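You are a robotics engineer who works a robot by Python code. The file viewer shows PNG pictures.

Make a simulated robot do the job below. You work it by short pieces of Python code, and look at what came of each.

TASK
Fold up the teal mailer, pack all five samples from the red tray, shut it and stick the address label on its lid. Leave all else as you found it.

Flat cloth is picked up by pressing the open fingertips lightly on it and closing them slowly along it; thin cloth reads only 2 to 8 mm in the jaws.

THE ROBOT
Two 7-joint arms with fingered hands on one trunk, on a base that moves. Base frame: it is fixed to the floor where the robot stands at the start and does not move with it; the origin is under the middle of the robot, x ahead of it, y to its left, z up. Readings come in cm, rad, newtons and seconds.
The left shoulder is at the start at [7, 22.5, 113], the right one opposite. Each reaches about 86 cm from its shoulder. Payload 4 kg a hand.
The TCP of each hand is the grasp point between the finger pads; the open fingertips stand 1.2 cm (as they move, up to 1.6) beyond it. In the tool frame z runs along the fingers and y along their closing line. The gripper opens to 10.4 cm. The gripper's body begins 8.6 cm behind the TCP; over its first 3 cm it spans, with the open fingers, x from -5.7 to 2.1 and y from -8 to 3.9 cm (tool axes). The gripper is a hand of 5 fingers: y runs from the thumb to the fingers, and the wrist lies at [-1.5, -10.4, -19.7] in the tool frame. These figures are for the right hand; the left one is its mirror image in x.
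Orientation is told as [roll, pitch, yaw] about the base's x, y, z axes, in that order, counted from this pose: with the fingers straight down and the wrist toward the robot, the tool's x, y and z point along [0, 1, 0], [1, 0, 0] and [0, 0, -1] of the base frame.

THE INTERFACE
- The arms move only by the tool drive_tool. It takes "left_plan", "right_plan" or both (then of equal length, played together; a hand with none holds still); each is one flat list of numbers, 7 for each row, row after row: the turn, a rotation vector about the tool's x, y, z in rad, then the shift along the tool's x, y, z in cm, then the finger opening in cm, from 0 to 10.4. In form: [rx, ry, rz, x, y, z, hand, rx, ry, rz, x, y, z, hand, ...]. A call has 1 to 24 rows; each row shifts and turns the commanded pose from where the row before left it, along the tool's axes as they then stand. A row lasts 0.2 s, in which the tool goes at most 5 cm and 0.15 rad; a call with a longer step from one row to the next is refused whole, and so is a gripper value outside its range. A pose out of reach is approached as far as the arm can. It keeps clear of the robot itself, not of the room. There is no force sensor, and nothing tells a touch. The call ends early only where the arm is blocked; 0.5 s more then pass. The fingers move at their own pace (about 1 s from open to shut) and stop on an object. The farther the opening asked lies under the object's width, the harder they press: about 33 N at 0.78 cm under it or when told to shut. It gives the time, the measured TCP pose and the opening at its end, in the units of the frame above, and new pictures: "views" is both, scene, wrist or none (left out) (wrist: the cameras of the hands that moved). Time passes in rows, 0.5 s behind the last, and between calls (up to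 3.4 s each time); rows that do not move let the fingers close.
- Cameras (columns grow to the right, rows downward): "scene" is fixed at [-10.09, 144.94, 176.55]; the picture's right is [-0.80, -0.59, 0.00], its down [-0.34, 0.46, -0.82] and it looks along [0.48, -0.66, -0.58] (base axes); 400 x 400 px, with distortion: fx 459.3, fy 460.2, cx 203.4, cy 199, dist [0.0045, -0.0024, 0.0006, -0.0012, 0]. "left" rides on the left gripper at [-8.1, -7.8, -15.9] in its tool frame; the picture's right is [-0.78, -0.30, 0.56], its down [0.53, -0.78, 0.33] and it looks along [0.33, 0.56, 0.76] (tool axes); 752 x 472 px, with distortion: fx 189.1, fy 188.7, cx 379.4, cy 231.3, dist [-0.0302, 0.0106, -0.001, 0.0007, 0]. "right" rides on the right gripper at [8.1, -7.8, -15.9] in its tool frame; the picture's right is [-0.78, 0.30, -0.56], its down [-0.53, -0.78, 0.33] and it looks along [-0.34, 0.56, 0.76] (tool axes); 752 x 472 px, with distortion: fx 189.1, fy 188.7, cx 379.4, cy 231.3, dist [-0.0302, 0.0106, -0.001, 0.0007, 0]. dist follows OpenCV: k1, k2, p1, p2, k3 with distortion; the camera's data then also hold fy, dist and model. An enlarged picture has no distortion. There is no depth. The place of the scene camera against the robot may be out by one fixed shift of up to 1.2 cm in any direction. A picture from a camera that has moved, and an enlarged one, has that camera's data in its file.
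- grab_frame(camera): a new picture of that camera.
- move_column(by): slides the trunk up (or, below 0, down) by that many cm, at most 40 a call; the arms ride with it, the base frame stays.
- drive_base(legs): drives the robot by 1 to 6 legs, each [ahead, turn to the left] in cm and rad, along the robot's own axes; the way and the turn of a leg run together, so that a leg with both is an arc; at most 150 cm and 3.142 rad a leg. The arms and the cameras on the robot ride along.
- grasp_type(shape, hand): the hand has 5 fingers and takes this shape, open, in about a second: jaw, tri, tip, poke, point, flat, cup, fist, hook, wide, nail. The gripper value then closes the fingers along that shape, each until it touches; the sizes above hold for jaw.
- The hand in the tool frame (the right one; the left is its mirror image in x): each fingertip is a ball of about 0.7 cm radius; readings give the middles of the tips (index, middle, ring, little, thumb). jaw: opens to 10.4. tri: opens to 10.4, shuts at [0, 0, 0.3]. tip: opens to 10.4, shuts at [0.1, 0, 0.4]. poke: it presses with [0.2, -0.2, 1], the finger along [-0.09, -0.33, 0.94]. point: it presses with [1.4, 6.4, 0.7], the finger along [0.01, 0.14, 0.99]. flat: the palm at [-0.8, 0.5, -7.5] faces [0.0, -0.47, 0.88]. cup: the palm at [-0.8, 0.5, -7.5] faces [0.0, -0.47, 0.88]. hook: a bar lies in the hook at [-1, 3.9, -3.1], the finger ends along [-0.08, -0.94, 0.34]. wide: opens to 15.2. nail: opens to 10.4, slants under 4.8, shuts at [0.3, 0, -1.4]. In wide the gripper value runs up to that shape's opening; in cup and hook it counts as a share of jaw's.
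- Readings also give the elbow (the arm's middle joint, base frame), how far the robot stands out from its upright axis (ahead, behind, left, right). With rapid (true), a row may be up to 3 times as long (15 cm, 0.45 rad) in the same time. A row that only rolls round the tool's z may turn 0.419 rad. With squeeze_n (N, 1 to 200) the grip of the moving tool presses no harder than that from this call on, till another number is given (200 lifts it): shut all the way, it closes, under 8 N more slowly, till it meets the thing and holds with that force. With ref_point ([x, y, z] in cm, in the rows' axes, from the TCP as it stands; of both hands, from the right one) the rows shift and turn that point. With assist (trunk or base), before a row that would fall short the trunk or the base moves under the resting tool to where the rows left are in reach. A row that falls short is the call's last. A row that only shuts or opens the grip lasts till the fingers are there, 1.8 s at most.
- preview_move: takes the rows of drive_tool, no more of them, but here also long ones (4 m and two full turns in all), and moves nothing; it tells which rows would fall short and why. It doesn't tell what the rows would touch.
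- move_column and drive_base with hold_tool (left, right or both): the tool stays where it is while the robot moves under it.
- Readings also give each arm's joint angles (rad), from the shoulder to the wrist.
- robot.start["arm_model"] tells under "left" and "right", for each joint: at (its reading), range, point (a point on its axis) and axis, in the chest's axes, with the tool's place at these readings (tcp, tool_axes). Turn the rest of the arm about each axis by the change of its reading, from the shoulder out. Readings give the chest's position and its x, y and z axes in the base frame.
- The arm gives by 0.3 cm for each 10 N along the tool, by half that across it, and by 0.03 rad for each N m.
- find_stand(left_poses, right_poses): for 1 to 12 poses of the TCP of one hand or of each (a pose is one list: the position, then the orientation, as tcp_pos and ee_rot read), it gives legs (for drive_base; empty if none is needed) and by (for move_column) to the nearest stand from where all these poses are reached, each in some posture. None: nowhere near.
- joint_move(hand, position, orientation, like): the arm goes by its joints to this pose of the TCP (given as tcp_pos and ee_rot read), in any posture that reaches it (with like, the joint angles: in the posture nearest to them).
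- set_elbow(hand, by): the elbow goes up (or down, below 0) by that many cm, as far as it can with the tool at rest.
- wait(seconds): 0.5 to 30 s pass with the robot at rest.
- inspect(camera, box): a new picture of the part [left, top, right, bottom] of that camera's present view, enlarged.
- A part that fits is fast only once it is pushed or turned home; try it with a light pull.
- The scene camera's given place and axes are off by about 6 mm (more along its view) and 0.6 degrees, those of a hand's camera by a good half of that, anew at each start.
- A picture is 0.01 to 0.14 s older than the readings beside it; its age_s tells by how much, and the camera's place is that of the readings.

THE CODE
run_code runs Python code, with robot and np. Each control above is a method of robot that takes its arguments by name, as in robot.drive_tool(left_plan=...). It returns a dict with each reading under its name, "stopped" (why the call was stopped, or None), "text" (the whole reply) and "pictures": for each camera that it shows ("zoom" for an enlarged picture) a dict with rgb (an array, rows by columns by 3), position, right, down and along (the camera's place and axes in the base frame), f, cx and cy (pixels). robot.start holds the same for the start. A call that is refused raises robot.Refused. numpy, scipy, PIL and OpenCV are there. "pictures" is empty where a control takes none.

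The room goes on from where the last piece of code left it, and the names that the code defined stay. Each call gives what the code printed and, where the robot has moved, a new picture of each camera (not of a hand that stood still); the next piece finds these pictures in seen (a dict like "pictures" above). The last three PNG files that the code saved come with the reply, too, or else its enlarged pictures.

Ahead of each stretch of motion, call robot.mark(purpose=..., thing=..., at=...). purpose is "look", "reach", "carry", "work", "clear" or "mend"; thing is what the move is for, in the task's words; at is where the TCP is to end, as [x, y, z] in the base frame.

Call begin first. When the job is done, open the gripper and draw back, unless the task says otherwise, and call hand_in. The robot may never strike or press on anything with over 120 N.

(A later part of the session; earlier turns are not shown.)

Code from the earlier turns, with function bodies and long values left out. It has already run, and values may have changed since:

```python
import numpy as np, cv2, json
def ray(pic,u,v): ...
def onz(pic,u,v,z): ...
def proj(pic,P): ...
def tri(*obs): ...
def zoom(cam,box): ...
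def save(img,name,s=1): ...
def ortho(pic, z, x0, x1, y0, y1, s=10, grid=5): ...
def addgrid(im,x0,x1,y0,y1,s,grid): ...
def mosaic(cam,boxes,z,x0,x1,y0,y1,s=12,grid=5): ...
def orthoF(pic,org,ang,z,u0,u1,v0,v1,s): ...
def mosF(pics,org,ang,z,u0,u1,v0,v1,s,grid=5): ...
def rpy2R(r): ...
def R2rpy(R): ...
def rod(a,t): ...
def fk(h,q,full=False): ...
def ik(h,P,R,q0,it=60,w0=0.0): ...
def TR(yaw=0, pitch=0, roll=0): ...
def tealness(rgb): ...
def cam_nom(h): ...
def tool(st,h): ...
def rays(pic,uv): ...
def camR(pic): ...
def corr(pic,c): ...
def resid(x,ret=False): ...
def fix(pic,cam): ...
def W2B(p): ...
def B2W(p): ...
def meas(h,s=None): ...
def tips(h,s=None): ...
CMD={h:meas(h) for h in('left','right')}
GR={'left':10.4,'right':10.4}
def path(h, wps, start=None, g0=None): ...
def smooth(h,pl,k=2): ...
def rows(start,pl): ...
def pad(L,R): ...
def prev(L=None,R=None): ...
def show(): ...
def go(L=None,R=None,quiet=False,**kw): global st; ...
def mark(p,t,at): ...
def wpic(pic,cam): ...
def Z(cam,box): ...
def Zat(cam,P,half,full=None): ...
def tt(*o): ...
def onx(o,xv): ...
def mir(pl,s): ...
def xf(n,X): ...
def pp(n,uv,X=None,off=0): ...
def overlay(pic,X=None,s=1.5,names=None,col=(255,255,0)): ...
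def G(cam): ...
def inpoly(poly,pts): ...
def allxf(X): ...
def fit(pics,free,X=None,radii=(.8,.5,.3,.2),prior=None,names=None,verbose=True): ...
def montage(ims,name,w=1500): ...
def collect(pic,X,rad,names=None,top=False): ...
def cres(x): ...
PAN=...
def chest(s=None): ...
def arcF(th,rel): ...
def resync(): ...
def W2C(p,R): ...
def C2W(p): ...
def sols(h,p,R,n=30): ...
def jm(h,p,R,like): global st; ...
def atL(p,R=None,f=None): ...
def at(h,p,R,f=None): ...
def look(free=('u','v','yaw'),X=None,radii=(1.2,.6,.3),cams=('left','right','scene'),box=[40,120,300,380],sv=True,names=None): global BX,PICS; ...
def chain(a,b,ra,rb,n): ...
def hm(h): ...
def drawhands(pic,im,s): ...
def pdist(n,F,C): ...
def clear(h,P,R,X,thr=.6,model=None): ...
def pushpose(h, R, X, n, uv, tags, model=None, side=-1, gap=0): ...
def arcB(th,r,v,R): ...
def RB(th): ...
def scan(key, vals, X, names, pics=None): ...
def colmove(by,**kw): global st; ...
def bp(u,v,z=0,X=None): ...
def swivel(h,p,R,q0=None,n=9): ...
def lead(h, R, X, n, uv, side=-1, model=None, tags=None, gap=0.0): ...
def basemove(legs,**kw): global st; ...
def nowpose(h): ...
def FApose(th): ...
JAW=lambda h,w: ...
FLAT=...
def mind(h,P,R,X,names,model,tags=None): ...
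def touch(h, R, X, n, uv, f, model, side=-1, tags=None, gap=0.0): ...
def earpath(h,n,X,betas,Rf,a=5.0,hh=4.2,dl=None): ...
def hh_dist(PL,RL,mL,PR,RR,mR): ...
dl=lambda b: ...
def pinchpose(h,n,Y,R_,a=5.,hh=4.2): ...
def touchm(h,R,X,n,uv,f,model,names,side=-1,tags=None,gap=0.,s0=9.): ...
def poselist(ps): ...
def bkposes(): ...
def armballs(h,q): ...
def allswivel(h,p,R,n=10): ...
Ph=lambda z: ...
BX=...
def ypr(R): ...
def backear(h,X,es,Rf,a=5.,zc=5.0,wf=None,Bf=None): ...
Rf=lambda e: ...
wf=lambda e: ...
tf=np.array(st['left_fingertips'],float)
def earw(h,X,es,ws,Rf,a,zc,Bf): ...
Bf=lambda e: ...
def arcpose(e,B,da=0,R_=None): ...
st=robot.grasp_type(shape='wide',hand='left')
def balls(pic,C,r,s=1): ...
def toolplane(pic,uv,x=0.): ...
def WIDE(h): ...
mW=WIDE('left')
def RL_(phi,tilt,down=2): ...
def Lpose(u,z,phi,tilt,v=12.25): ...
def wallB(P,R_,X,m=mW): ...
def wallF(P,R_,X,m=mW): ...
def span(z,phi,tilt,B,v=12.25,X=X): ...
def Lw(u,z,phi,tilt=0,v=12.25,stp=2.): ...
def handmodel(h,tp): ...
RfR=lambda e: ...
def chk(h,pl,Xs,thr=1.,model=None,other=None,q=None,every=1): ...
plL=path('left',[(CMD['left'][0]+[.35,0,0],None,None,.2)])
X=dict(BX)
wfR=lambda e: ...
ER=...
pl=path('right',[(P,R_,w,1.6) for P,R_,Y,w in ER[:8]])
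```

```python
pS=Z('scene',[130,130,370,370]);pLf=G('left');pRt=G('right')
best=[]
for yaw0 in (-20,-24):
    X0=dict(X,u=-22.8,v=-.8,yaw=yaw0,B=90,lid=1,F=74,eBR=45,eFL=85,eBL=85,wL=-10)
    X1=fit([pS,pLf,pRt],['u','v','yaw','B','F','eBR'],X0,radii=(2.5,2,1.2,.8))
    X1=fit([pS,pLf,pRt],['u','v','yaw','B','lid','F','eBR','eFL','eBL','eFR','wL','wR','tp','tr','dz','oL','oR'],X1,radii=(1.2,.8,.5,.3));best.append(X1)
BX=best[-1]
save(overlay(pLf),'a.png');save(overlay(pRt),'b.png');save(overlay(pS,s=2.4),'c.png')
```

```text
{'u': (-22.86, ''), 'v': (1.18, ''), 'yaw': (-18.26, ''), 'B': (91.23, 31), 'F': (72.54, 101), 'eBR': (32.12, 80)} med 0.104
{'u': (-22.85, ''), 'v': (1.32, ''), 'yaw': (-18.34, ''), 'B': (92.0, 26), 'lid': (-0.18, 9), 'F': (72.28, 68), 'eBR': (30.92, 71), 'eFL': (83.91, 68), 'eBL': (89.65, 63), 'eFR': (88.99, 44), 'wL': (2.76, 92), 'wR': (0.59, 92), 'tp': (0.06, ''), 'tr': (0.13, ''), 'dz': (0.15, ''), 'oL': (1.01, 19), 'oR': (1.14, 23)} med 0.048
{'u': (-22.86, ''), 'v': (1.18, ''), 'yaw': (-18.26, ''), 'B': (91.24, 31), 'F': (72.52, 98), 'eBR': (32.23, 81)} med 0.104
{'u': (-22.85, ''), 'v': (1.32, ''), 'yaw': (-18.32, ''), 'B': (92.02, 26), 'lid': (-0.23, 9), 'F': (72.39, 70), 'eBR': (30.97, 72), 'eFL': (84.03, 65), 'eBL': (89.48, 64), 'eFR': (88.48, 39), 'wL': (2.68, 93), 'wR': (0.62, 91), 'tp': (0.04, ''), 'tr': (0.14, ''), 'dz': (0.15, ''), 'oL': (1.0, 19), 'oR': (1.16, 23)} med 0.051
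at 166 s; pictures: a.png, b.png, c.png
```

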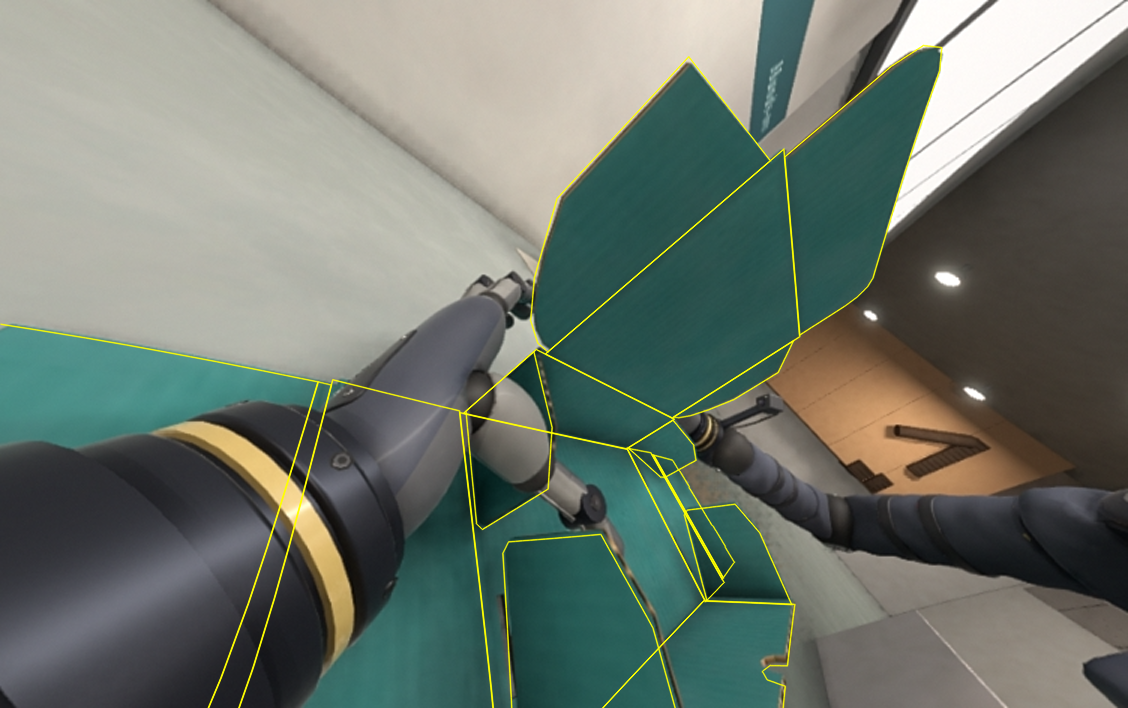

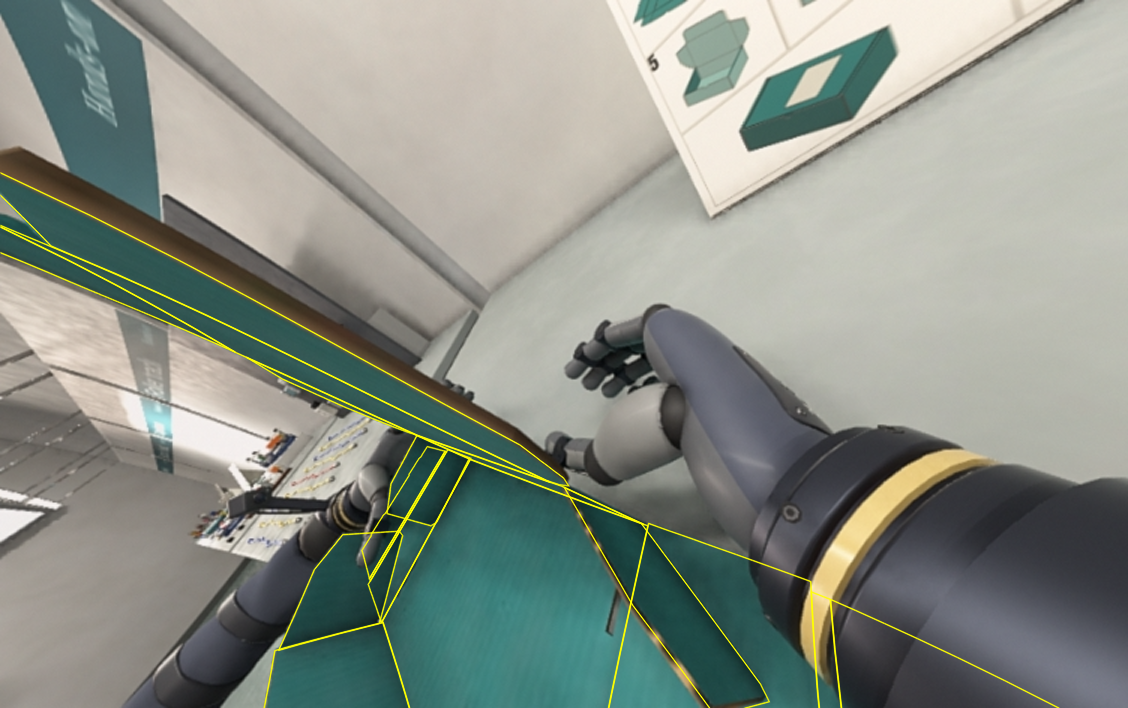

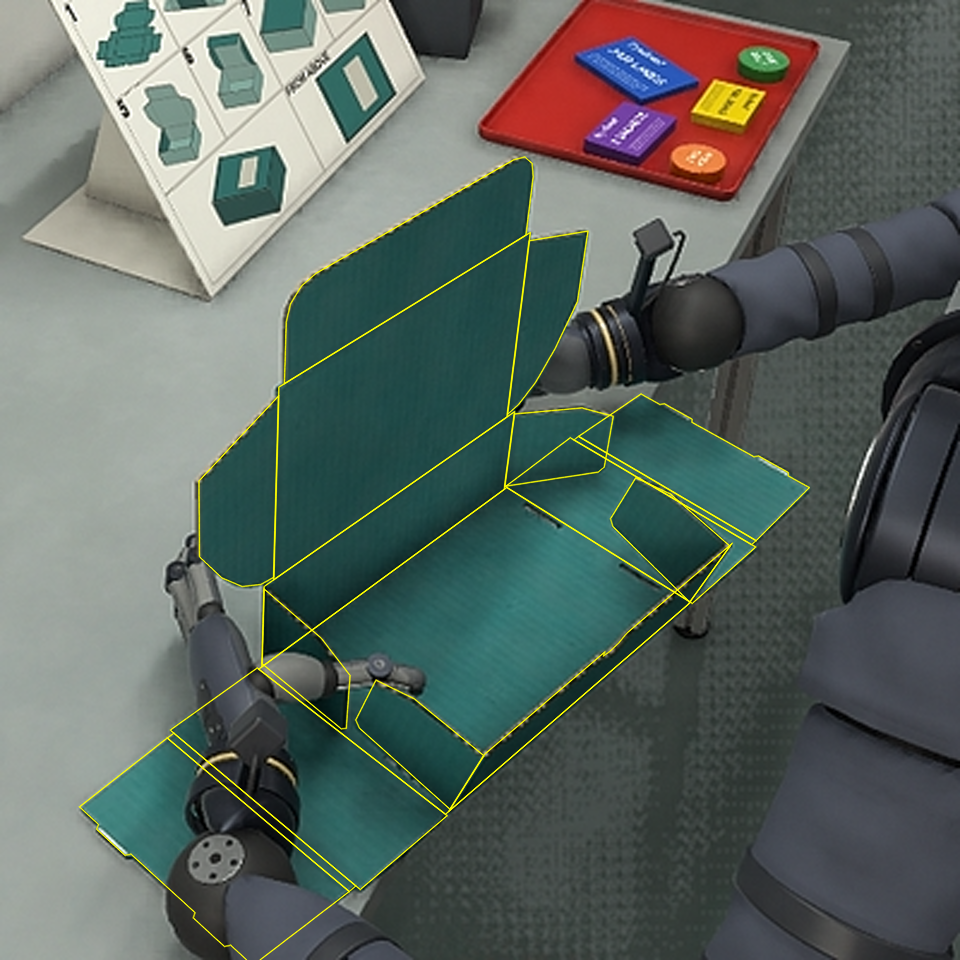

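```python
X=dict(BX,tp=0,tr=0,dz=0.05);BX=X;yw=X['yaw'];Rb,tb=xf('base',X)
PL,RL=meas('left');PR,RR=meas('right');mR=hm('right')
print('L',clear('left',PL,RL,X,1.5,mW));print('R',clear('right',PR,RR,X,1.5,mR))
print(((tips('left')-tb)@Rb).round(1).tolist(),((tips('right')-tb)@Rb).round(1).tolist())
print(ypr(CMD['left'][1]),CMD['left'][0],ypr(CMD['right'][1]))
def com(X):
    A=0;S=np.zeros(3)
    for n in PAN:
        p=np.array(PAN[n][3]);x,y=p[:,0],p[:,1];c=x*np.roll(y,-1)-np.roll(x,-1)*y;a=c.sum()/2
        g=np.array([((x+np.roll(x,-1))*c).sum(),((y+np.roll(y,-1))*c).sum()])/(6*a);A+=abs(a);S+=abs(a)*pp(n,g,X)
    return S/A
print(com(X),com(dict(X,B=64,eBR=0)))
print(np.round(FLAT['left'][0][::3],1).tolist() if isinstance(FLAT['left'],tuple) else FLAT['left']);print(tf)
```

```text
L eFL:th^1.1 eBL:thv-0.2 oL:palm^0.6 sL:wrist^1.1 iL:wrist^0.2 wL:f0v1.1 table:wrist 0.7
R table:f3 0.9
[[14.0, 10.6, 8.1], [14.3, 10.4, 6.5], [14.6, 11.0, 4.9], [13.9, 13.0, 3.2], [-2.5, 9.7, 5.5]] [[15.9, -8.2, 6.0], [16.0, -8.5, 4.4], [16.2, -9.1, 2.7], [16.5, -10.8, 1.5], [10.6, -8.9, 5.4]]
[-88.4  74.1 -82.7] [-14.505   7.637   6.607] [-12.5   0.   78. ]
[-20.79    0.57    6.865] [-18.009  -0.363   6.293]
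[[-0.8, 2.1, -6.7], [-1.0, 5.8, -4.6], [-1.2, 8.9, -2.9], [1.2, 3.6, -5.8], [1.1, 7.6, -3.6], [1.0, 10.9, -1.8], [3.2, 4.5, -5.4], [3.2, 8.1, -3.3], [4.8, 1.1, -7.1], [5.1, 4.1, -5.3], [5.4, 6.7, -3.6], [-1.3, -1.7, -8.9], [-3.0, 2.4, -6.5], [-4.2, 6.0, -4.5], [-0.4, -2.6, -10.0], [1.1, -0.7, -8.7], [3.1, 0.7, -7.6], [2.0, -4.3, -11.3], [3.7, -2.9, -10.2], [1.5, -8.4, -17.0], [-6.7, -8.5, -17.1]]
[[-1.19  9.58 -2.48]
 [ 1.08 10.65 -1.86]
 [ 3.16  9.8  -2.36]
 [ 5.52  7.57 -3.61]
 [-4.15  5.66 -4.75]]
at 166 s; pictures: none, as the robot has not moved
```

```python
eU,eV=Rb[:,0],Rb[:,1];Pc,Rc=CMD['left']
def freeB(P,R_,X,m=mW):
    for B in np.arange(64,95,1.):
        if mind('left',P,R_,dict(X,B=B,lid=0,wL=-10),['eBL','B','lid','wL'],m)>-.2: return B
Rx=RL_(0,0,14)
wps=[(Pc+eU*1.+[0,0,1.2],None,15.2,.8),(Pc+eU*2.4+eV*1.5+[0,0,2.6],None,15.2,1.2),(Pc+eU*2.4+eV*6+[0,0,4],None,15.2,2.5),(bp(-3,18,13,X),TR(yw+5,15,-55),15.2,4)]
plL=path('left',wps)
for P,R_,w in plL:
    B=freeB(P,R_,X);print(P.round(1),B,clear('left',P,R_,dict(X,B=B or 92,lid=0,wL=-10),.6,mW))
XN=dict(X,u=-15.9,v=.3,B=64.5,lid=0,eBR=0,eFL=89,eBL=84,wL=-10,dz=0,oL=0,oR=0)
RfR=lambda e:TR(yw-np.interp(e,[0,90,155],[4,6,6]),0,np.interp(e,[0,60,130],[68,70,78]))
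E0=earw('right',XN,[0],[10.4],RfR,4.8,5.4,lambda e:64.5)[0];PaR=E0[0]+eU*2.5-eV*.5+[0,0,.8]
plR=smooth('right',path('right',[(CMD['right'][0]+eU*4.5-eV*2+[0,0,.3],None,6,2.4),(PaR,RfR(0),10.4,3.5)]),1)
chk('right',plR,dict(X,B=64,eBR=0),1.5,other=mW);print(clear('right',PaR,RfR(0),XN,3,JAW('right',10.4)),tips('right').max(0))
r=prev(plL,plR)
```

```text
[-14.    7.5   7.2] 81.0 eBL:thv-0.1 iL:wrist^0.4 wL:f0v-0.1
[-13.6   7.3   7.8] 86.0 eBL:thv-0.2 wL:f0v0.2
[-13.    7.7   8.3] 82.0 eBL:th^-0.1 wL:f0v-0.0
[-12.4   8.    8.7] 79.0 eBL:thv-0.0 wL:f0v-0.2
[-11.8   8.3   9.2] 77.0 eBL:thv0.2 wL:f0v-0.2
[-11.   10.4   9.9] 69.0 wL:f0v-0.2
[-10.3  12.6  10.6] 66.0 wL:f0v-0.1
[-12.3  13.9  11.1] 64.0 wL:f1^0.0
[-14.2  15.3  11.6] 64.0 
[-16.2  16.6  12. ] 64.0 
[-18.1  18.   12.5] 64.0 
[-20.   19.4  13. ] 64.0 
0 [-11.5 -12.3   5.7] 4.6 B:thv0.1 lid:thv0.2 eBR:thv0.1 wR:thv0.2 table:f3 1.0 | f0-f1 17.8 [ 0.13  0.82 -0.77  1.95 -0.36 -0.07  2.48] 0.0
1 [-10.3 -13.4   5.8] 5.3 B:thv1.2 lid:thv1.2 eBR:thv1.3 wR:thv1.2 table:f3 1.1 | f0-f1 18.8 [ 0.17  0.84 -0.77  1.91 -0.34 -0.04  2.5 ] 0.0
2 [ -9.  -14.8   5.9] 6.0 table:f3 1.2 | th-f1 19.8 [ 0.21  0.86 -0.78  1.88 -0.32 -0.03  2.51] 0.0
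3 [ -7.5 -16.7   6. ] 7.1 table:f3 1.4 | th-f1 21.1 [ 0.26  0.9  -0.81  1.87 -0.3  -0.05  2.53] 0.0
4 [ -5.9 -18.9   6. ] 8.2  | th-f1 22.7 [ 0.32  0.94 -0.85  1.85 -0.28 -0.09  2.54] 0.0
5 [ -4.3 -21.    6.1] 9.3  | th-f1 24.3 [ 0.39  0.98 -0.9   1.83 -0.24 -0.12  2.55] 0.0
6 [ -2.8 -23.2   6.1] 10.4  | th-f1 25.9 [ 0.46  1.01 -0.96  1.81 -0.21 -0.16  2.56] 0.0
eBR:thv2.0 table:f3 2.0 [-10.289 -10.489   6.235]
n 12 k 1 every row is in reach
left fingertips at the last pose, as now bent (base frame): [[39.0, 89.3, 101.5], [39.3, 90.1, 100.0], [39.4, 91.4, 98.8], [38.3, 93.9, 98.4], [22.7, 87.4, 98.4]]
right fingertips at the last pose, as now bent (base frame): [[57.9, 48.0, 92.6], [57.7, 47.4, 91.0], [57.7, 46.5, 89.6], [57.4, 44.7, 88.6], [52.5, 48.9, 92.1]]
at 166 s; pictures: scene
```

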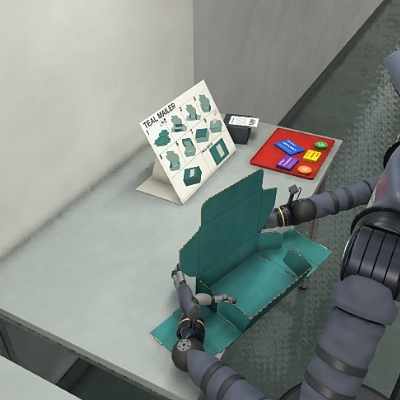

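```python
wps=[(Pc+eU*1.3+eV*.4+[0,0,.5],None,15.2,.8),(Pc+eU*2.6+eV*1.8+[0,0,.8],None,15.2,1.),(Pc+eU*3+eV*6+[0,0,1.2],None,15.2,2.2),(bp(-2,20,11,X),TR(yw+8,12,-60),15.2,4)]
plL=path('left',wps)
for P,R_,w in plL:
    B=freeB(P,R_,X);print(P.round(1),B,clear('left',P,R_,dict(X,B=B or 92,lid=0,wL=-10),.6,mW))
mF=handmodel('left',tf);FTl=tf[1]
Rp=TR(yw+4,12,0);dpush=np.array([np.cos(np.radians(-9)),np.sin(np.radians(-9)),0])
pc=pp('F',[-11.6,-1.5],dict(X,F=72),-.08-.95);print('contact',pc.round(1),'com',com(dict(X,B=64,eBR=0)).round(1))
Pp0=at('left',pc-dpush*1.5,Rp,FTl);Pp1=at('left',pc+dpush*7.2,Rp,FTl)
pl2=path('left',[(bp(-16,16,11,X),TR(yw+6,12,-30),0,4.5),(Pp0+[-1,3,3],TR(yw+4,12,-5),0,4.5),(Pp0,Rp,0,3),(Pp1,Rp,0,2)],start=plL[-1][:2],g0=0)
q=np.array(st['left_joint angles'])
for P,R_,w in plL: q,er=ik('left',*W2C(P,R_),q)
chk('left',pl2,dict(X,B=64,eBR=0),1.5,model=mF,q=q);r=prev(plL+pl2)
```

```text
[-13.8   7.6   6.9] 76.0 eBL:thv0.1 oL:palm^0.6 iL:wrist^-0.0 wL:f0^-0.1 table:wrist 0.5
[-13.1   7.6   7.1] 73.0 eBL:thv-0.1 iL:wrist^0.2 wL:f0v-0.2
[-12.3   8.1   7.3] 69.0 eBL:thv-0.0 iL:wrist^0.4 wL:f0v-0.2
[-11.5   8.5   7.4] 65.0 eBL:thv-0.0 wL:f0v-0.2
[-10.6  10.5   7.6] 64.0 
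[-9.8 12.4  7.8] 64.0 
[-11.5  14.1   8.4] 64.0 
[-13.2  15.8   9.1] 64.0 
[-15.   17.5   9.7] 64.0 
[-16.7  19.2  10.4] 64.0 
[-18.5  20.9  11. ] 64.0 
contact [-33.    3.1   3.2] com [-18.   -0.4   6.3]
0 [-22.1  21.1  11. ] 0.0  | f0-th 32.2 [-1.    1.05  0.54  2.27  2.01 -0.42 -0.05] 0.0
1 [-25.7  21.2  11. ] 0.0  | f0-th 31.8 [-1.05  0.86  0.65  2.4   1.7  -0.56  0.08] 0.0
2 [-29.4  21.4  11. ] 0.0  | f0-th 31.8 [-1.05  0.7   0.71  2.4   1.72 -0.73 -0.12] 4.0
3 [-33.   21.5  11. ] 0.0  | f0-th 32.1 [-1.05  0.5   0.78  2.4   1.74 -0.9  -0.33] 7.7
4 [-35.5  18.8   9.2] 0.0  | f0-th 29.5 [-1.05  0.31  0.68  2.4   1.67 -0.93 -0.55] 10.8
5 [-38.   16.    7.5] 0.0  | f0-th 27.4 [-1.05 -0.05  0.63  2.4   1.57 -1.04 -0.87] 12.8
6 [-40.5  13.3   5.7] 0.0 F:f1^1.1 | f0-th 25.8 [-1.05 -0.28  0.58  2.4   1.45 -1.1  -1.09] 13.5
7 [-43.   10.5   4. ] 0.0 F:f1v0.8 | f0-th 24.9 [-1.05 -0.28  0.44  2.4   1.27 -1.02 -1.1 ] 15.1
8 [-45.4   7.8   2.2] 0.0  | f1-th 24.5 [-1.05 -0.28  0.22  2.4   0.95 -0.89 -1.02] 17.0
9 [-44.9   6.3   0.7] 0.0  | f1-th 23.1 [-1.1   0.57 -0.83  2.4  -1.45 -0.81  1.32] 6.1
10 [-44.4   4.8  -0.8] 0.0 F:f1v1.5 | f1-th 21.8 [-1.12  0.43 -0.79  2.4  -1.36 -0.75  1.11] 3.9
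11 [-42.7   4.5  -0.8] 0.0 F:f1v-0.1 | f1-th 20.3 [-1.12  0.34 -0.72  2.4  -1.27 -0.68  0.99] 4.3
12 [-41.    4.2  -0.8] 0.0 F:f1v-0.8 | f1-th 18.8 [-1.12  0.24 -0.65  2.4  -1.14 -0.61  0.83] 4.6
13 [-39.3   3.9  -0.8] 0.0 F:f0v-0.7 | f1-th 17.3 [-1.12  0.11 -0.58  2.4  -0.98 -0.54  0.6 ] 4.8
14 [-37.6   3.7  -0.8] 0.0 F:f2v-0.9 | f0-th 15.9 [-1.12 -0.03 -0.51  2.4  -0.75 -0.48  0.3 ] 4.7
15 [-35.8   3.4  -0.8] 0.0 F:f0^-0.9 | f0-th 14.4 [-1.12 -0.2  -0.44  2.4  -0.45 -0.46 -0.08] 4.5
n 27 k 2 left hand would fall short: row 8, 9, 10, 11, 12, 13, 14 (row 8: joint 1, 4 at its end (1 is at the shoulder); short by 6.7 cm and 0.209 rad; the last pose is in reach with the trunk moved by 5.0 cm; with assist the robot looks for a place from which the rows are in reach)
left fingertips at the last pose, as now bent (base frame): [[25.9, 67.6, 88.3], [26.2, 69.3, 88.1], [26.4, 71.0, 88.5], [25.5, 72.8, 90.3], [9.7, 69.8, 84.9]]
at 166 s; pictures: scene
```

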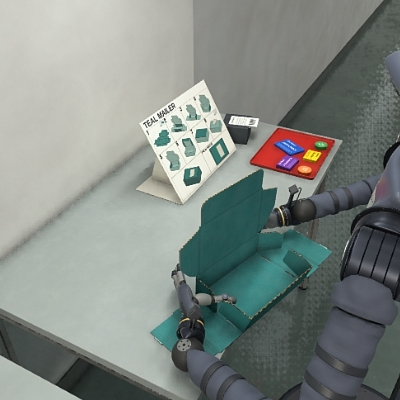

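```python
Rm=TR(yw+8,5,-45)
wps=[(Pc+eU*1.3+eV*.4+[0,0,.6],None,15.2,.8),(Pc+eU*2.7+eV*1.8+[0,0,.9],None,15.2,1.),(Pc+eU*3+eV*6+[0,0,1.5],None,15.2,2.2),(bp(0,19,12.5,X),Rm,15.2,4)]
plL=path('left',wps)
for P,R_,w in plL[5:]: print(P.round(1),clear('left',P,R_,dict(X,B=64,lid=0,wL=-10),1.5,mW),'||',clear('left',P,R_,dict(X,B=64,lid=0,wL=-10),1.5,mF))
hold=[(CMD['left'][0],CMD['left'][1],15.2)]*2
r=prev(hold+plL,plR)
```

```text
[-10.6  10.4   7.8] eBL:thv1.4 iL:wrist^1.3 wL:f0v0.6 table:wrist 1.4 || iL:wrist^1.3 wL:f0v0.6 table:wrist 1.4
[-9.8 12.4  8.1] wL:f0v1.5 || wL:th^1.4
[-11.   13.6   8.8] wL:f0v0.3 || wL:f0v0.8
[-12.1  14.7   9.6] wL:f0^0.5 || wL:f0^0.4
[-13.3  15.9  10.3]  || 
[-14.5  17.   11. ]  || 
[-15.7  18.2  11.8]  || 
[-16.9  19.4  12.5]  || 
n 15 k 1 every row is in reach
left fingertips at the last pose, as now bent (base frame): [[42.5, 88.7, 100.4], [42.7, 89.7, 99.1], [42.8, 91.2, 98.1], [42.0, 93.8, 98.3], [25.9, 88.6, 98.9]]
right fingertips at the last pose, as now bent (base frame): [[57.9, 48.0, 92.6], [57.7, 47.4, 91.0], [57.7, 46.5, 89.6], [57.4, 44.7, 88.6], [52.5, 48.9, 92.1]]
at 166 s; pictures: scene
```

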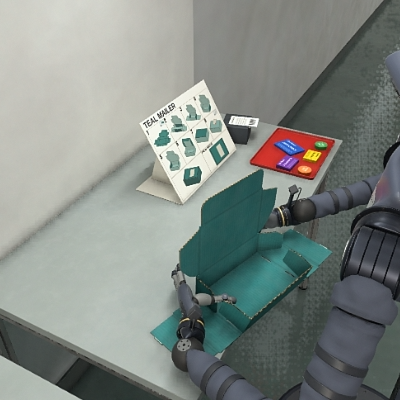

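```python
wps=[(Pc+eU*1.3+eV*.4+[0,0,.6],None,15.2,.8),(Pc+eU*2.7+eV*1.8+[0,0,.9],None,15.2,1.),(Pc+eU*3+eV*8.5+[0,0,1.8],None,15.2,2.4),(bp(-1,21,12.5,X),Rm,15.2,4)]
plL=hold+path('left',wps)
mark('mend','mailer turned toward the table edge: both hands draw out',plL[-1][0])
if go(plL,plR):
    st=robot.grasp_type(shape='flat',hand='left');GR['left']=0;print(st['left_fingertips'])
    look(('u','v','yaw','B','lid','F','eBR','eFL','eBL','wL'),dict(X,B=64.5,eBR=10,eFL=88,eBL=85,wL=-8,dz=0),radii=(2,1.2,.6,.3),box=[100,130,360,390])
```

```text
left tcp [-17.3   21.49  12.39] err [-0.1  -0.08 -0.11] [-0.005 -0.003 -0.001] w 15.15 elbow [-53.  52.  32.] q [-0.94  1.36  0.57  2.18  1.93 -0.42  0.17]
right tcp [ -2.74 -23.     6.34] err [0.03 0.22 0.22] [-0.     0.001 -0.001] w 9.57 elbow [-44. -53.  21.] q [ 0.47  1.02 -0.97  1.82 -0.23 -0.17  2.58]
[[-1.18, 9.6, -2.36], [1.01, 10.43, -1.84], [3.15, 9.65, -2.39], [5.38, 7.44, -3.64], [-5.3, 5.0, -4.56]]
{'u': (-22.36, ''), 'v': (0.72, ''), 'yaw': (-19.94, ''), 'B': (64.86, 34), 'lid': (0.34, 10), 'F': (72.11, 89), 'eBR': (32.09, 61), 'eFL': (83.49, 53), 'eBL': (84.55, 59), 'wL': (0.6, 104)} med 0.021
at 171 s; pictures: scene, right, left, a.png, b.png, c.png
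```

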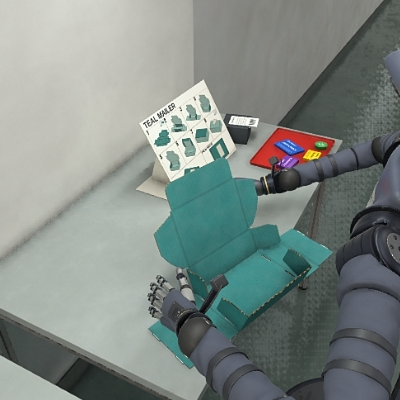

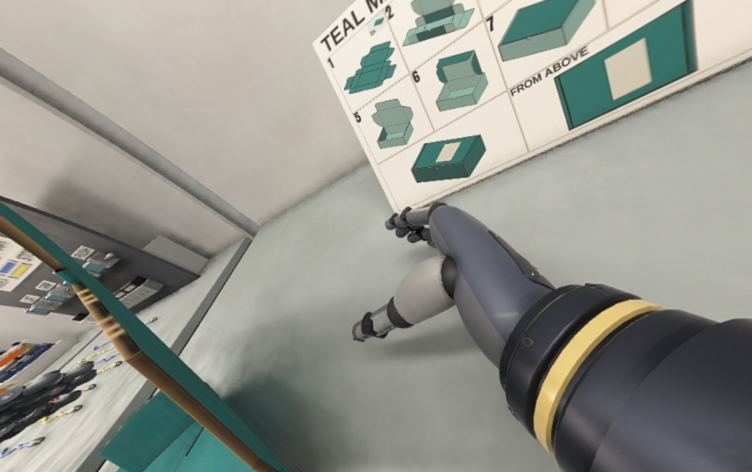

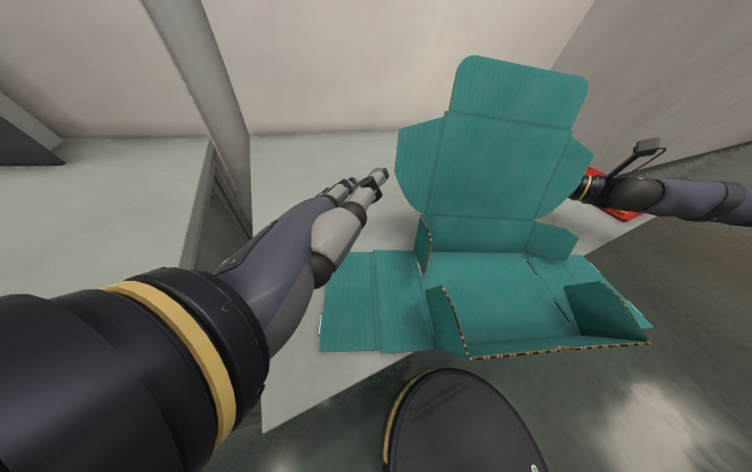

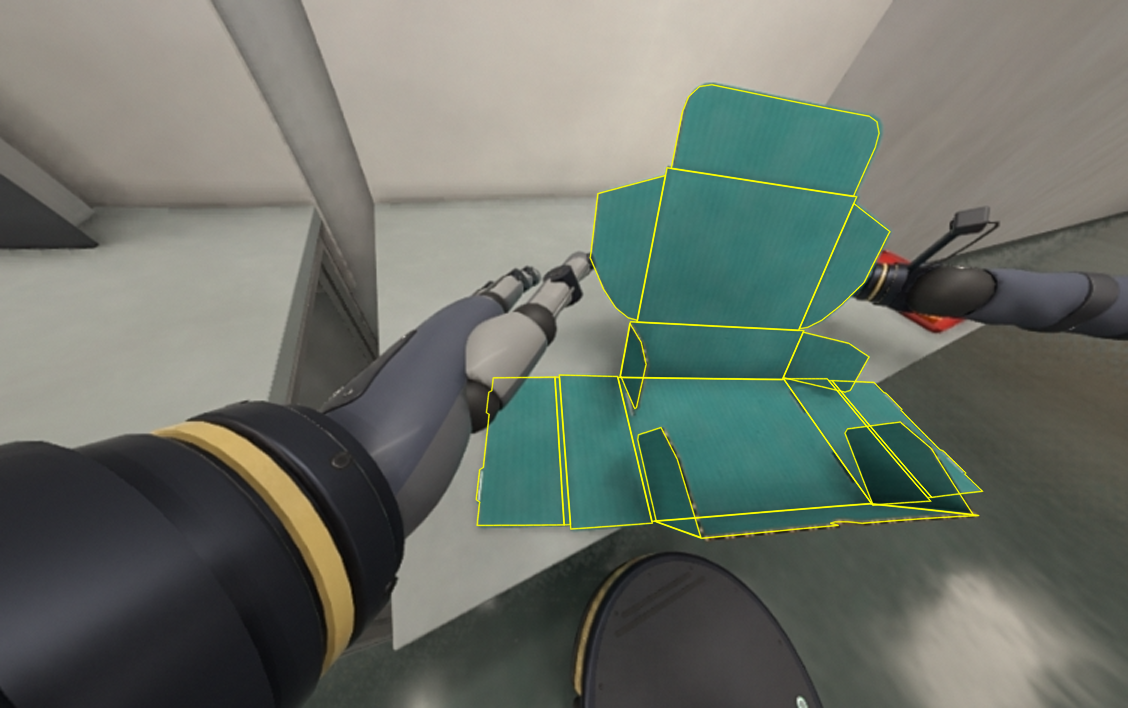

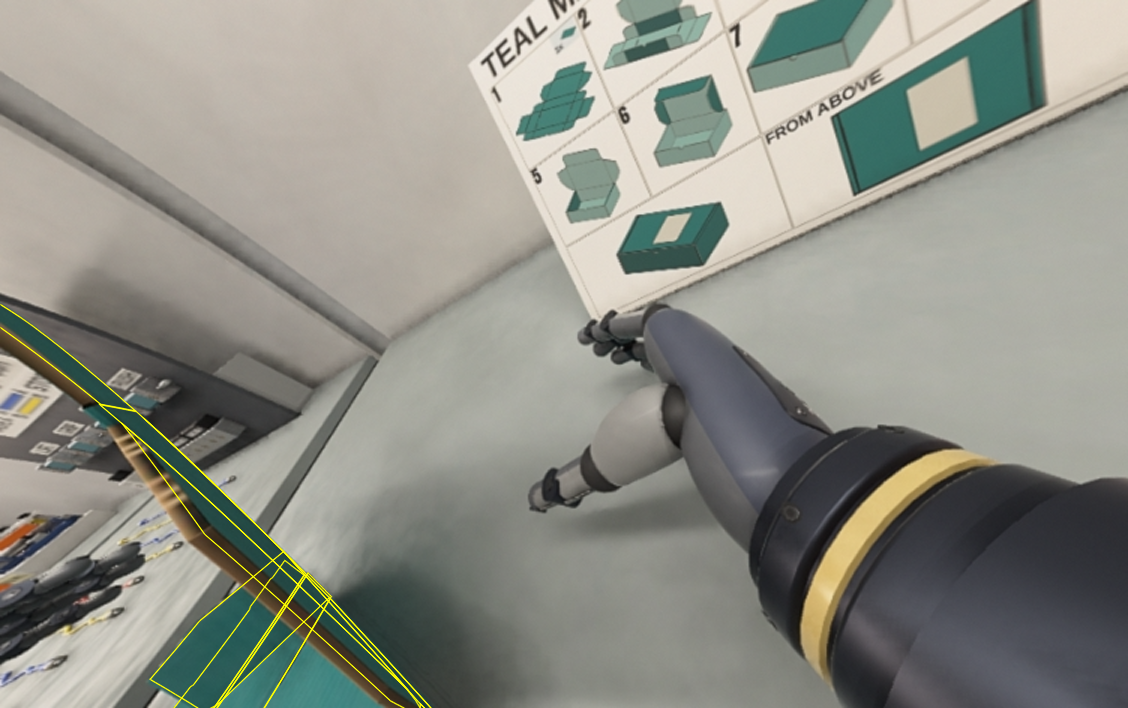

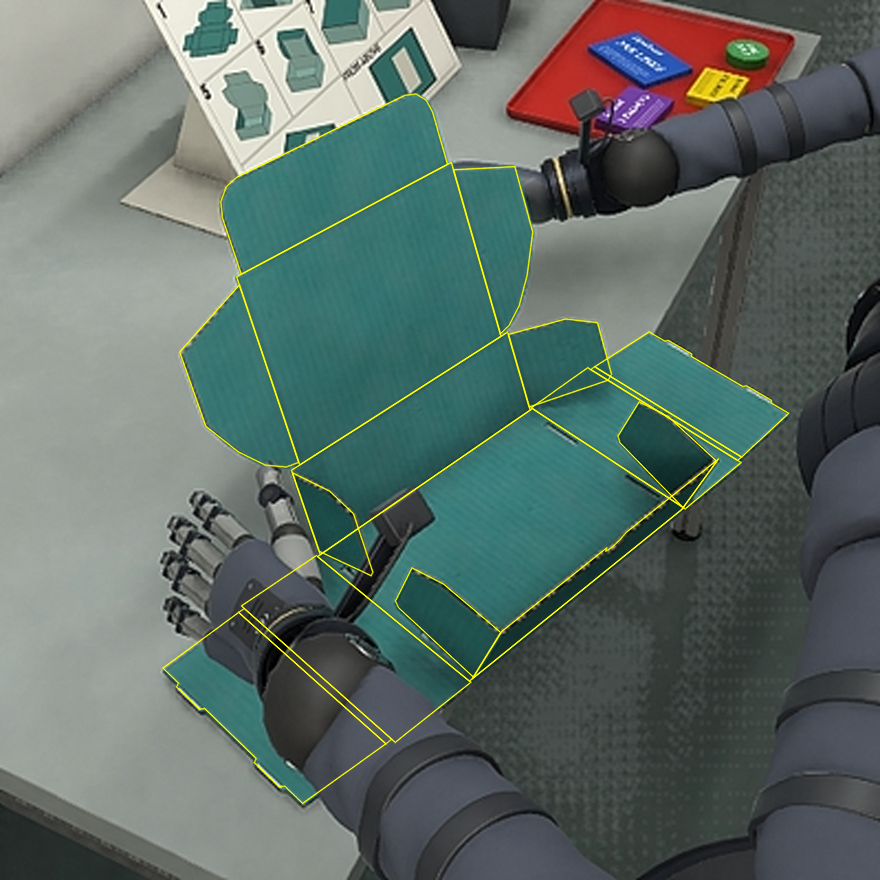

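```python
X=dict(BX);yw=X['yaw'];Rb,tb=xf('base',X);eU,eV=Rb[:,0],Rb[:,1]
mark('mend','mailer: room for the left arm to push it back on the table',CMD['left'][0])
colmove(7,hold_tool='both');show()
tf=np.array(st['left_fingertips']);print(tf.tolist());mF=handmodel('left',tf);FTl=tf[1]
Rp=TR(yw+8,-4,0);dpush=np.array([np.cos(np.radians(-13)),np.sin(np.radians(-13)),0])
pc=pp('B',[8.1+1.9,.4],X,.08+.9);print('contact',pc.round(1),'com',com(X).round(1))
Pp0=at('left',pc-dpush*1.,Rp,FTl);Pp1=at('left',pc+dpush*6.8,Rp,FTl)
pl=smooth('left',path('left',[(bp(-4,11,11,X),TR(yw+8,5,-22),0,4.5),(Pp0+[-1,1.5,4.5],TR(yw+8,0,-3),0,4),(Pp0,Rp,0,2.5)]),1)
pl2=path('left',[(Pp1,Rp,0,1.5)],start=pl[-1][:2])
chk('left',pl,X,1.5,model=mF);r=prev(pl+pl2)
XN=dict(X,u=X['u']+6.8*dpush[0],v=X['v']+6.8*dpush[1]);PR,RR=meas('right');print(clear('right',PR,RR,XN,3,hm('right')))
```

```text
col None [-58.537  -3.194  43.94 ]
left tcp [-17.35  21.51  12.28] err [-0.19 -0.02 -0.05] [0. 0. 0.] w 0.0 elbow [-51.  52.  38.] q [-0.56  1.4  -0.02  2.06  2.19 -0.26 -0.2 ]
right tcp [ -2.74 -23.     6.3 ] err [0.   0.07 0.01] [0. 0. 0.] w 9.57 elbow [-46. -50.  22.] q [ 0.28  0.85 -0.8   1.63 -0.35 -0.03  2.52]
[[-1.18, 9.6, -2.36], [1.02, 10.62, -1.89], [3.15, 9.65, -2.39], [5.49, 7.54, -3.62], [-3.99, 5.74, -4.69]]
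contact [-14.7  -1.6   2.3] com [-17.7  -1.    6.3]
0 [-18.9  18.5  11.9] 0.0  | f0-th 37.6 [-0.88  1.77  0.07  2.22  2.2   0.17 -0.12] 0.0
1 [-20.6  15.5  11.4] 0.0  | f0-th 34.2 [-0.98  2.14  0.02  2.36  2.41  0.57 -0.22] 0.0
2 [-22.2  12.5  10.8] 0.0  | f0-th 30.9 [-1.11  2.39  0.11  2.47  2.65  0.85 -0.34] 0.0
3 [-23.6   9.6   9.7] 0.0  | f0-th 27.8 [-1.11  2.39  0.11  2.47  2.65  0.82 -0.4 ] 5.5
4 [-24.9   6.9   8.3] 0.0  | f0-th 24.9 [-1.11  2.39  0.11  2.47  2.65  0.79 -0.44] 10.8
5 [-26.1   4.1   7. ] 0.0  | f0-th 22.1 [-1.11  2.39  0.11  2.47  2.65  0.76 -0.48] 16.2
6 [-26.9   1.8   5.4] 0.0  | f0-th 20.0 [-1.11  2.39  0.11  2.47  2.65  0.73 -0.51] 20.7
7 [-26.9   0.6   3.4] 0.0  | f0-th 18.7 [-1.11  2.39  0.1   2.47  2.65  0.72 -0.53] 23.7
8 [-26.4  -0.2   1.2] 0.0 base:f1^1.2 B:f1^0.9 table:f1 1.4 | f0-th 18.0 [-1.11  2.39  0.08  2.47  2.65  0.71 -0.54] 26.2
n 15 k 1 every row is in reach
left fingertips at the last pose, as now bent (base frame): [[45.7, 64.9, 88.7], [46.8, 67.0, 88.1], [46.0, 69.3, 88.7], [44.0, 71.7, 90.0], [41.9, 62.2, 91.2]]
wR:thv2.5 table:f3 2.1
at 174 s; pictures: scene
```

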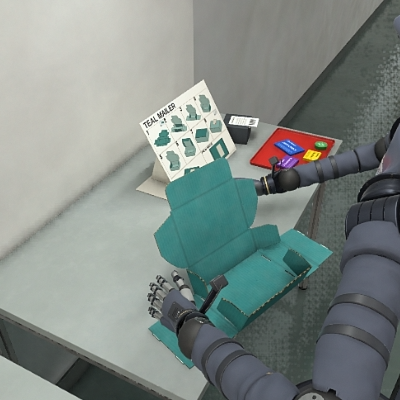

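```python
P,R_=CMD['left']
qs=sorted(allswivel('left',P,R_,12),key=lambda q:C2W(fk('left',q,True)[2][3])[2])
seen_=[]
for q0 in qs:
    e0=C2W(fk('left',q0,True)[2][3]).round(0)
    if any(np.abs(e0-s).max()<3 for s in seen_):continue
    seen_.append(e0);q=q0.copy();mx=0
    for Pp,Rr,w in pl+pl2:
        q,er=ik('left',*W2C(Pp,Rr),q);mx=max(mx,er)
    print(e0,q0.round(2),'->',q.round(2),C2W(fk('left',q,True)[2][3]).round(0),round(mx,1))
```

```text
[-48.  20.  11.] [ 0.04 -0.02  0.73  2.06  1.03 -1.82 -0.14] -> [-0.25 -0.37 -0.33  2.04 -0.41 -1.3  -0.06] [-57.   7.  14.] 1.6
[-52.  25.  11.] [-0.09  0.14  0.6   2.06  1.17 -1.63 -0.04] -> [-0.25 -0.37 -0.33  2.04 -0.41 -1.3  -0.06] [-57.   7.  14.] 1.6
[-45.  16.  12.] [ 0.15 -0.13  0.84  2.06  0.92 -1.95 -0.23] -> [-0.25 -0.37 -0.33  2.04 -0.41 -1.3  -0.06] [-57.   7.  14.] 1.6
[-55.  31.  13.] [-0.2   0.32  0.49  2.06  1.28 -1.42  0.04] -> [-0.19 -0.22 -0.42  2.04 -0.36 -1.37  0.11] [-55.  11.  12.] 1.6
[-57.  36.  16.] [-0.3   0.52  0.38  2.06  1.39 -1.19  0.09] -> [-0.12 -0.09 -0.51  2.04 -0.3  -1.42  0.26] [-53.  15.  11.] 1.6
[-57.  42.  21.] [-0.38  0.72  0.29  2.06  1.5  -0.97  0.13] -> [-0.06  0.02 -0.59  2.04 -0.24 -1.45  0.38] [-51.  18.  11.] 1.6
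[-57.  46.  26.] [-0.46  0.93  0.2   2.06  1.62 -0.74  0.13] -> [-0.01  0.08 -0.65  2.04 -0.21 -1.47  0.46] [-49.  20.  11.] 1.6
[-55.  49.  31.] [-0.53  1.13  0.13  2.06  1.76 -0.53  0.09] -> [ 0.02  0.12 -0.69  2.04 -0.18 -1.48  0.52] [-48.  22.  11.] 1.6
[-53.  51.  35.] [-0.57  1.29  0.06  2.06  1.96 -0.37 -0.02] -> [-1.1   2.46  0.19  2.29  2.62  0.55 -0.37] [-26.  39.  54.] 27.7
[-51.  52.  38.] [-0.58  1.4  -0.    2.06  2.19 -0.27 -0.2 ] -> [-1.11  2.38  0.19  2.32  2.65  0.57 -0.48] [-27.  40.  53.] 28.1
[-49.  52.  41.] [-0.5   1.51 -0.16  2.06  2.67 -0.18 -0.63] -> [-1.1   2.53  0.23  2.32  2.81  0.6  -0.46] [-25.  36.  55.] 25.2
at 174 s; pictures: none, as the robot has not moved
```

```python
mark('mend','mailer: reach in to push it back onto the table',Pp0)
st=robot.set_elbow(hand='left',by=-13);print(st['stopped']);show()
r=prev(pl+pl2)
if 'every row' in r['text']:
    if go(pl+pl2[:3]):
        look(('u','v','yaw','B','lid','F','eBR'),dict(X,u=X['u']+3.5*dpush[0],v=X['v']+3.5*dpush[1]),radii=(2,1.2,.6,.3),box=[80,110,340,370])
```

```text
None
left tcp [-17.31  21.53  12.35] err [-0.15  0.    0.02] [0. 0. 0.] w 0.0 elbow [-56.  46.  26.] q [-0.46  0.93  0.19  2.06  1.62 -0.74  0.12]
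right tcp [ -2.73 -23.02   6.3 ] err [0.01 0.05 0.01] [0. 0. 0.] w 9.57 elbow [-46. -50.  23.] q [ 0.28  0.85 -0.8   1.62 -0.35 -0.03  2.51]
n 15 k 1 every row is in reach
left fingertips at the last pose, as now bent (base frame): [[45.7, 64.9, 88.7], [46.8, 67.0, 88.1], [46.0, 69.3, 88.7], [44.0, 71.7, 90.0], [41.9, 62.2, 91.2]]
left tcp [-22.52  -1.12   1.02] err [ 0.04 -0.06 -0.16] [0.003 0.003 0.004] w 0.0 elbow [-50.  25.  12.] q [-0.03  0.22 -0.78  2.13 -0.2  -1.5   0.62]
right tcp [ -2.73 -23.01   6.3 ] err [0.01 0.06 0.01] [0. 0. 0.] w 9.57 elbow [-46. -50.  23.] q [ 0.28  0.85 -0.8   1.62 -0.35 -0.03  2.51]
{'u': (-20.0, ''), 'v': (0.5, ''), 'yaw': (-22.63, ''), 'B': (56.4, 30), 'lid': (-0.43, 5), 'F': (71.95, 62), 'eBR': (28.1, 58)} med 0.041
at 179 s; pictures: scene, left, a.png, b.png, c.png
```

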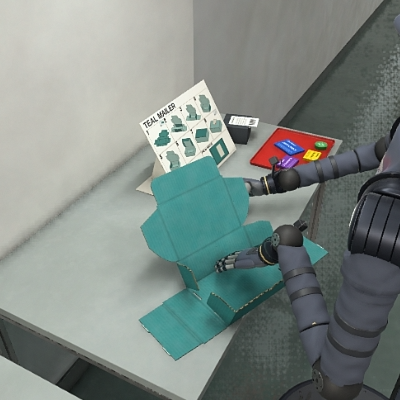

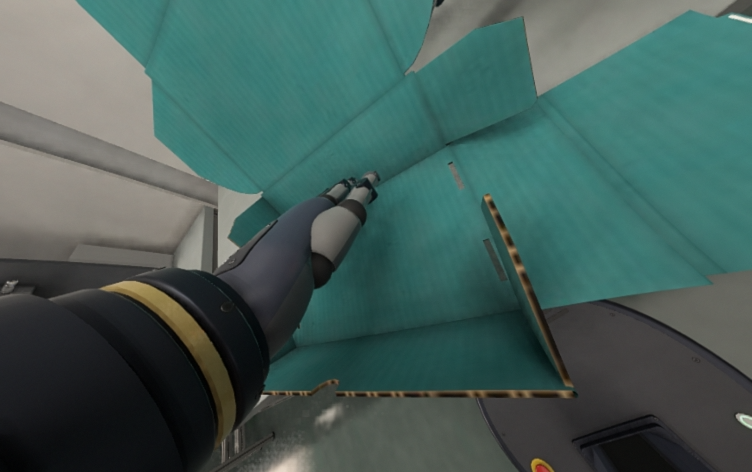

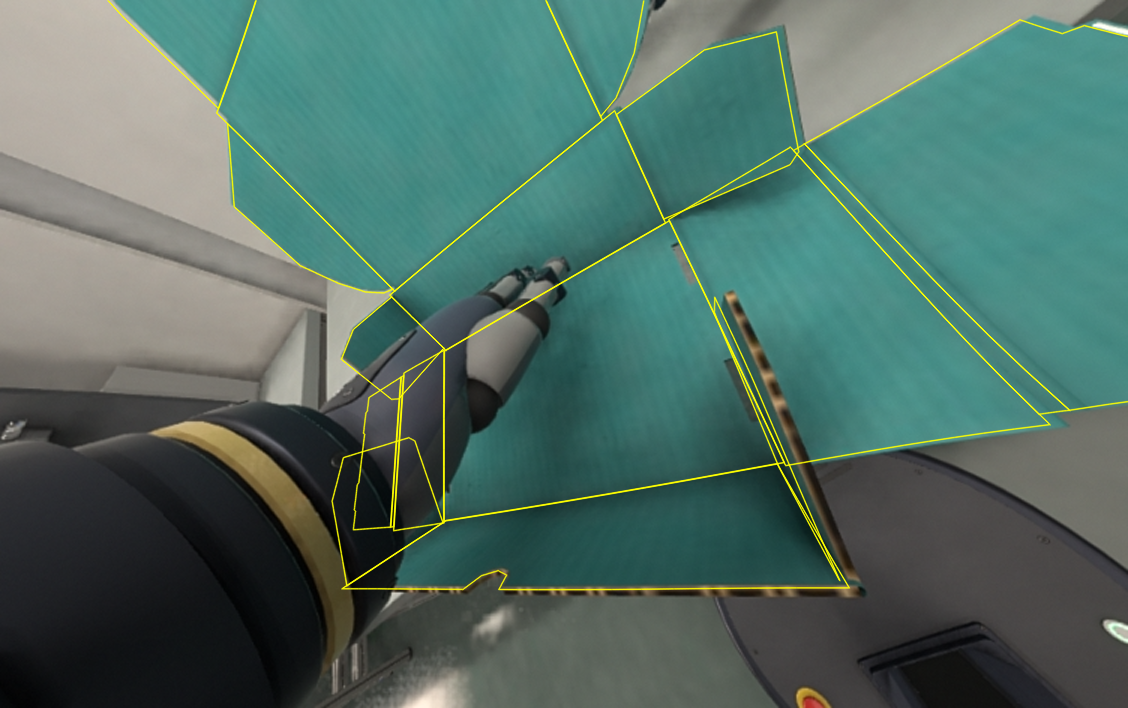

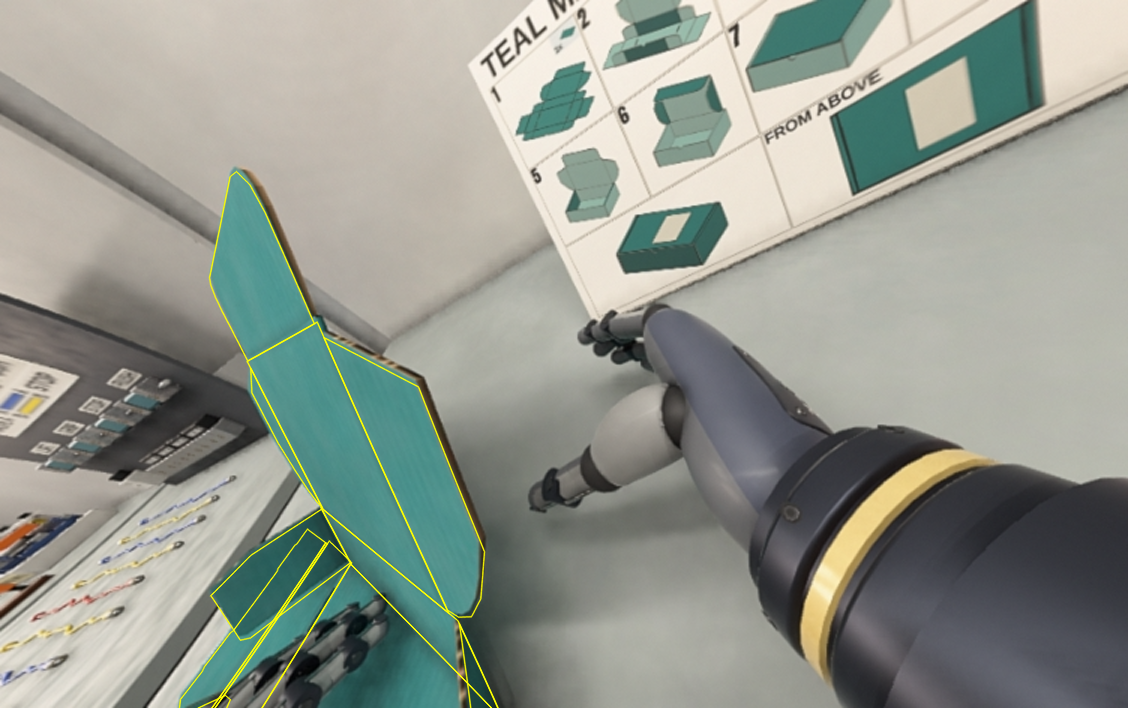

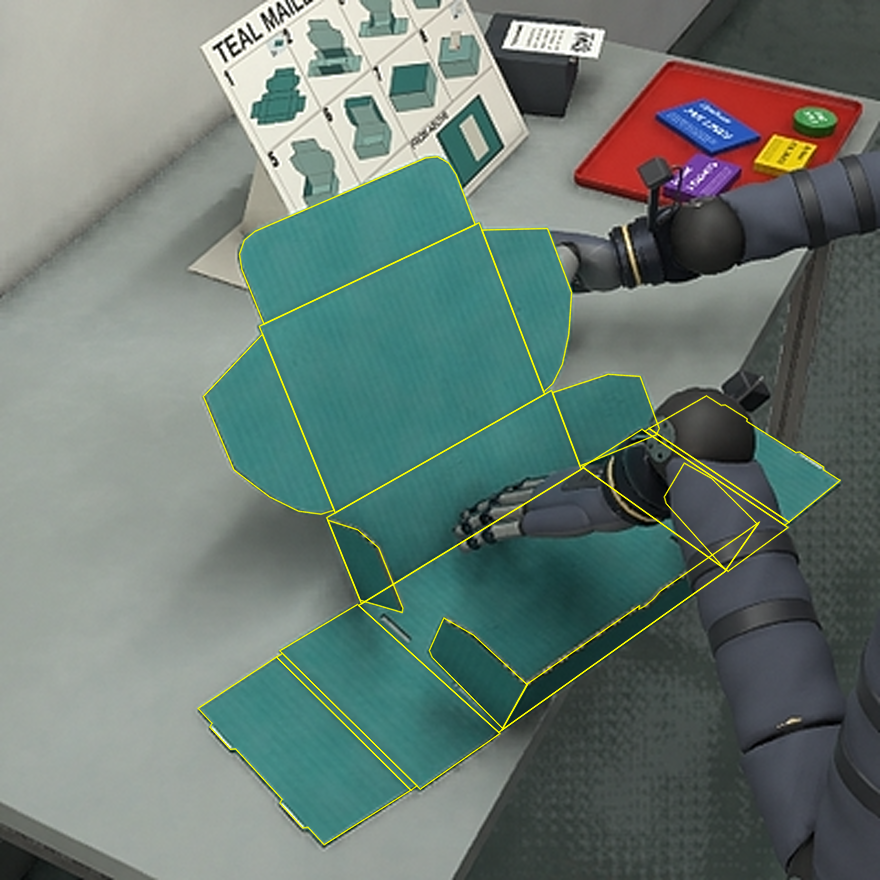

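```python
X=dict(BX);yw=X['yaw'];Rb,tb=xf('base',X);eU,eV=Rb[:,0],Rb[:,1]
dpush=np.array([np.cos(np.radians(-8)),np.sin(np.radians(-8)),0]);Pc=CMD['left'][0]
XN=dict(X,u=X['u']+4.6*dpush[0],v=X['v']+4.6*dpush[1]);print('right',clear('right',PR,RR,XN,3,hm('right')))
pl=path('left',[(Pc-eU*.6-eV*1.8,None,0,2),(Pc-eU*.3-eV*4.2,None,0,2.5),(Pc-eV*4.2+dpush*4.7,None,0,1.3)])
print(clear('left',pl[1][0],pl[1][1],X,1.5,mF));r=prev(pl)
```

```text
right eBR:thv3.0 wR:thv1.8 table:f3 2.1
base:f1^1.2 B:f1^-0.0 table:f1 1.4
n 6 k 1 every row is in reach
left fingertips at the last pose, as now bent (base frame): [[45.5, 61.2, 88.7], [46.6, 63.3, 88.2], [45.8, 65.5, 88.7], [43.8, 67.9, 90.1], [41.7, 58.5, 91.2]]
at 181 s; pictures: scene
```

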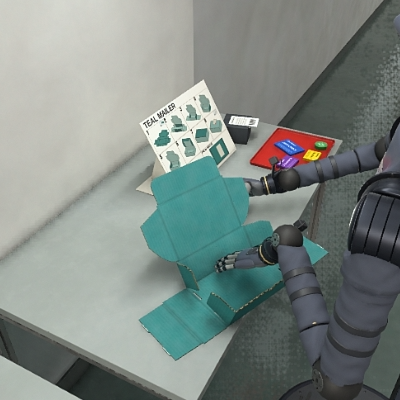

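```python
mark('mend','mailer, pushed back onto the table',pl[-1][0]);go(pl)
look(('u','v','yaw','B','lid','F','eBR','eFR','eFL','eBL'),dict(XN,yaw=-21),radii=(2,1.2,.6,.3),box=[80,110,340,370])
```

```text
left tcp [-19.46  -5.45   1.01] err [ 0.07  0.15 -0.17] [0.003 0.003 0.004] w 0.0 elbow [-45.  22.  12.] q [ 0.14  0.14 -0.87  1.97 -0.18 -1.52  0.71]
right tcp [ -2.69 -23.     6.28] err [ 0.05  0.07 -0.01] [-0.002  0.001  0.   ] w 9.57 elbow [-46. -50.  23.] q [ 0.28  0.85 -0.8   1.62 -0.35 -0.03  2.51]
{'u': (-16.48, ''), 'v': (-1.87, ''), 'yaw': (-11.52, ''), 'B': (54.02, 24), 'lid': (0.22, 8), 'F': (71.43, 51), 'eBR': (33.16, 57), 'eFR': (116.11, 9), 'eFL': (75.01, 21), 'eBL': (82.5, 42)} med 0.039
at 182 s; pictures: scene, left, a.png, b.png, c.png
```

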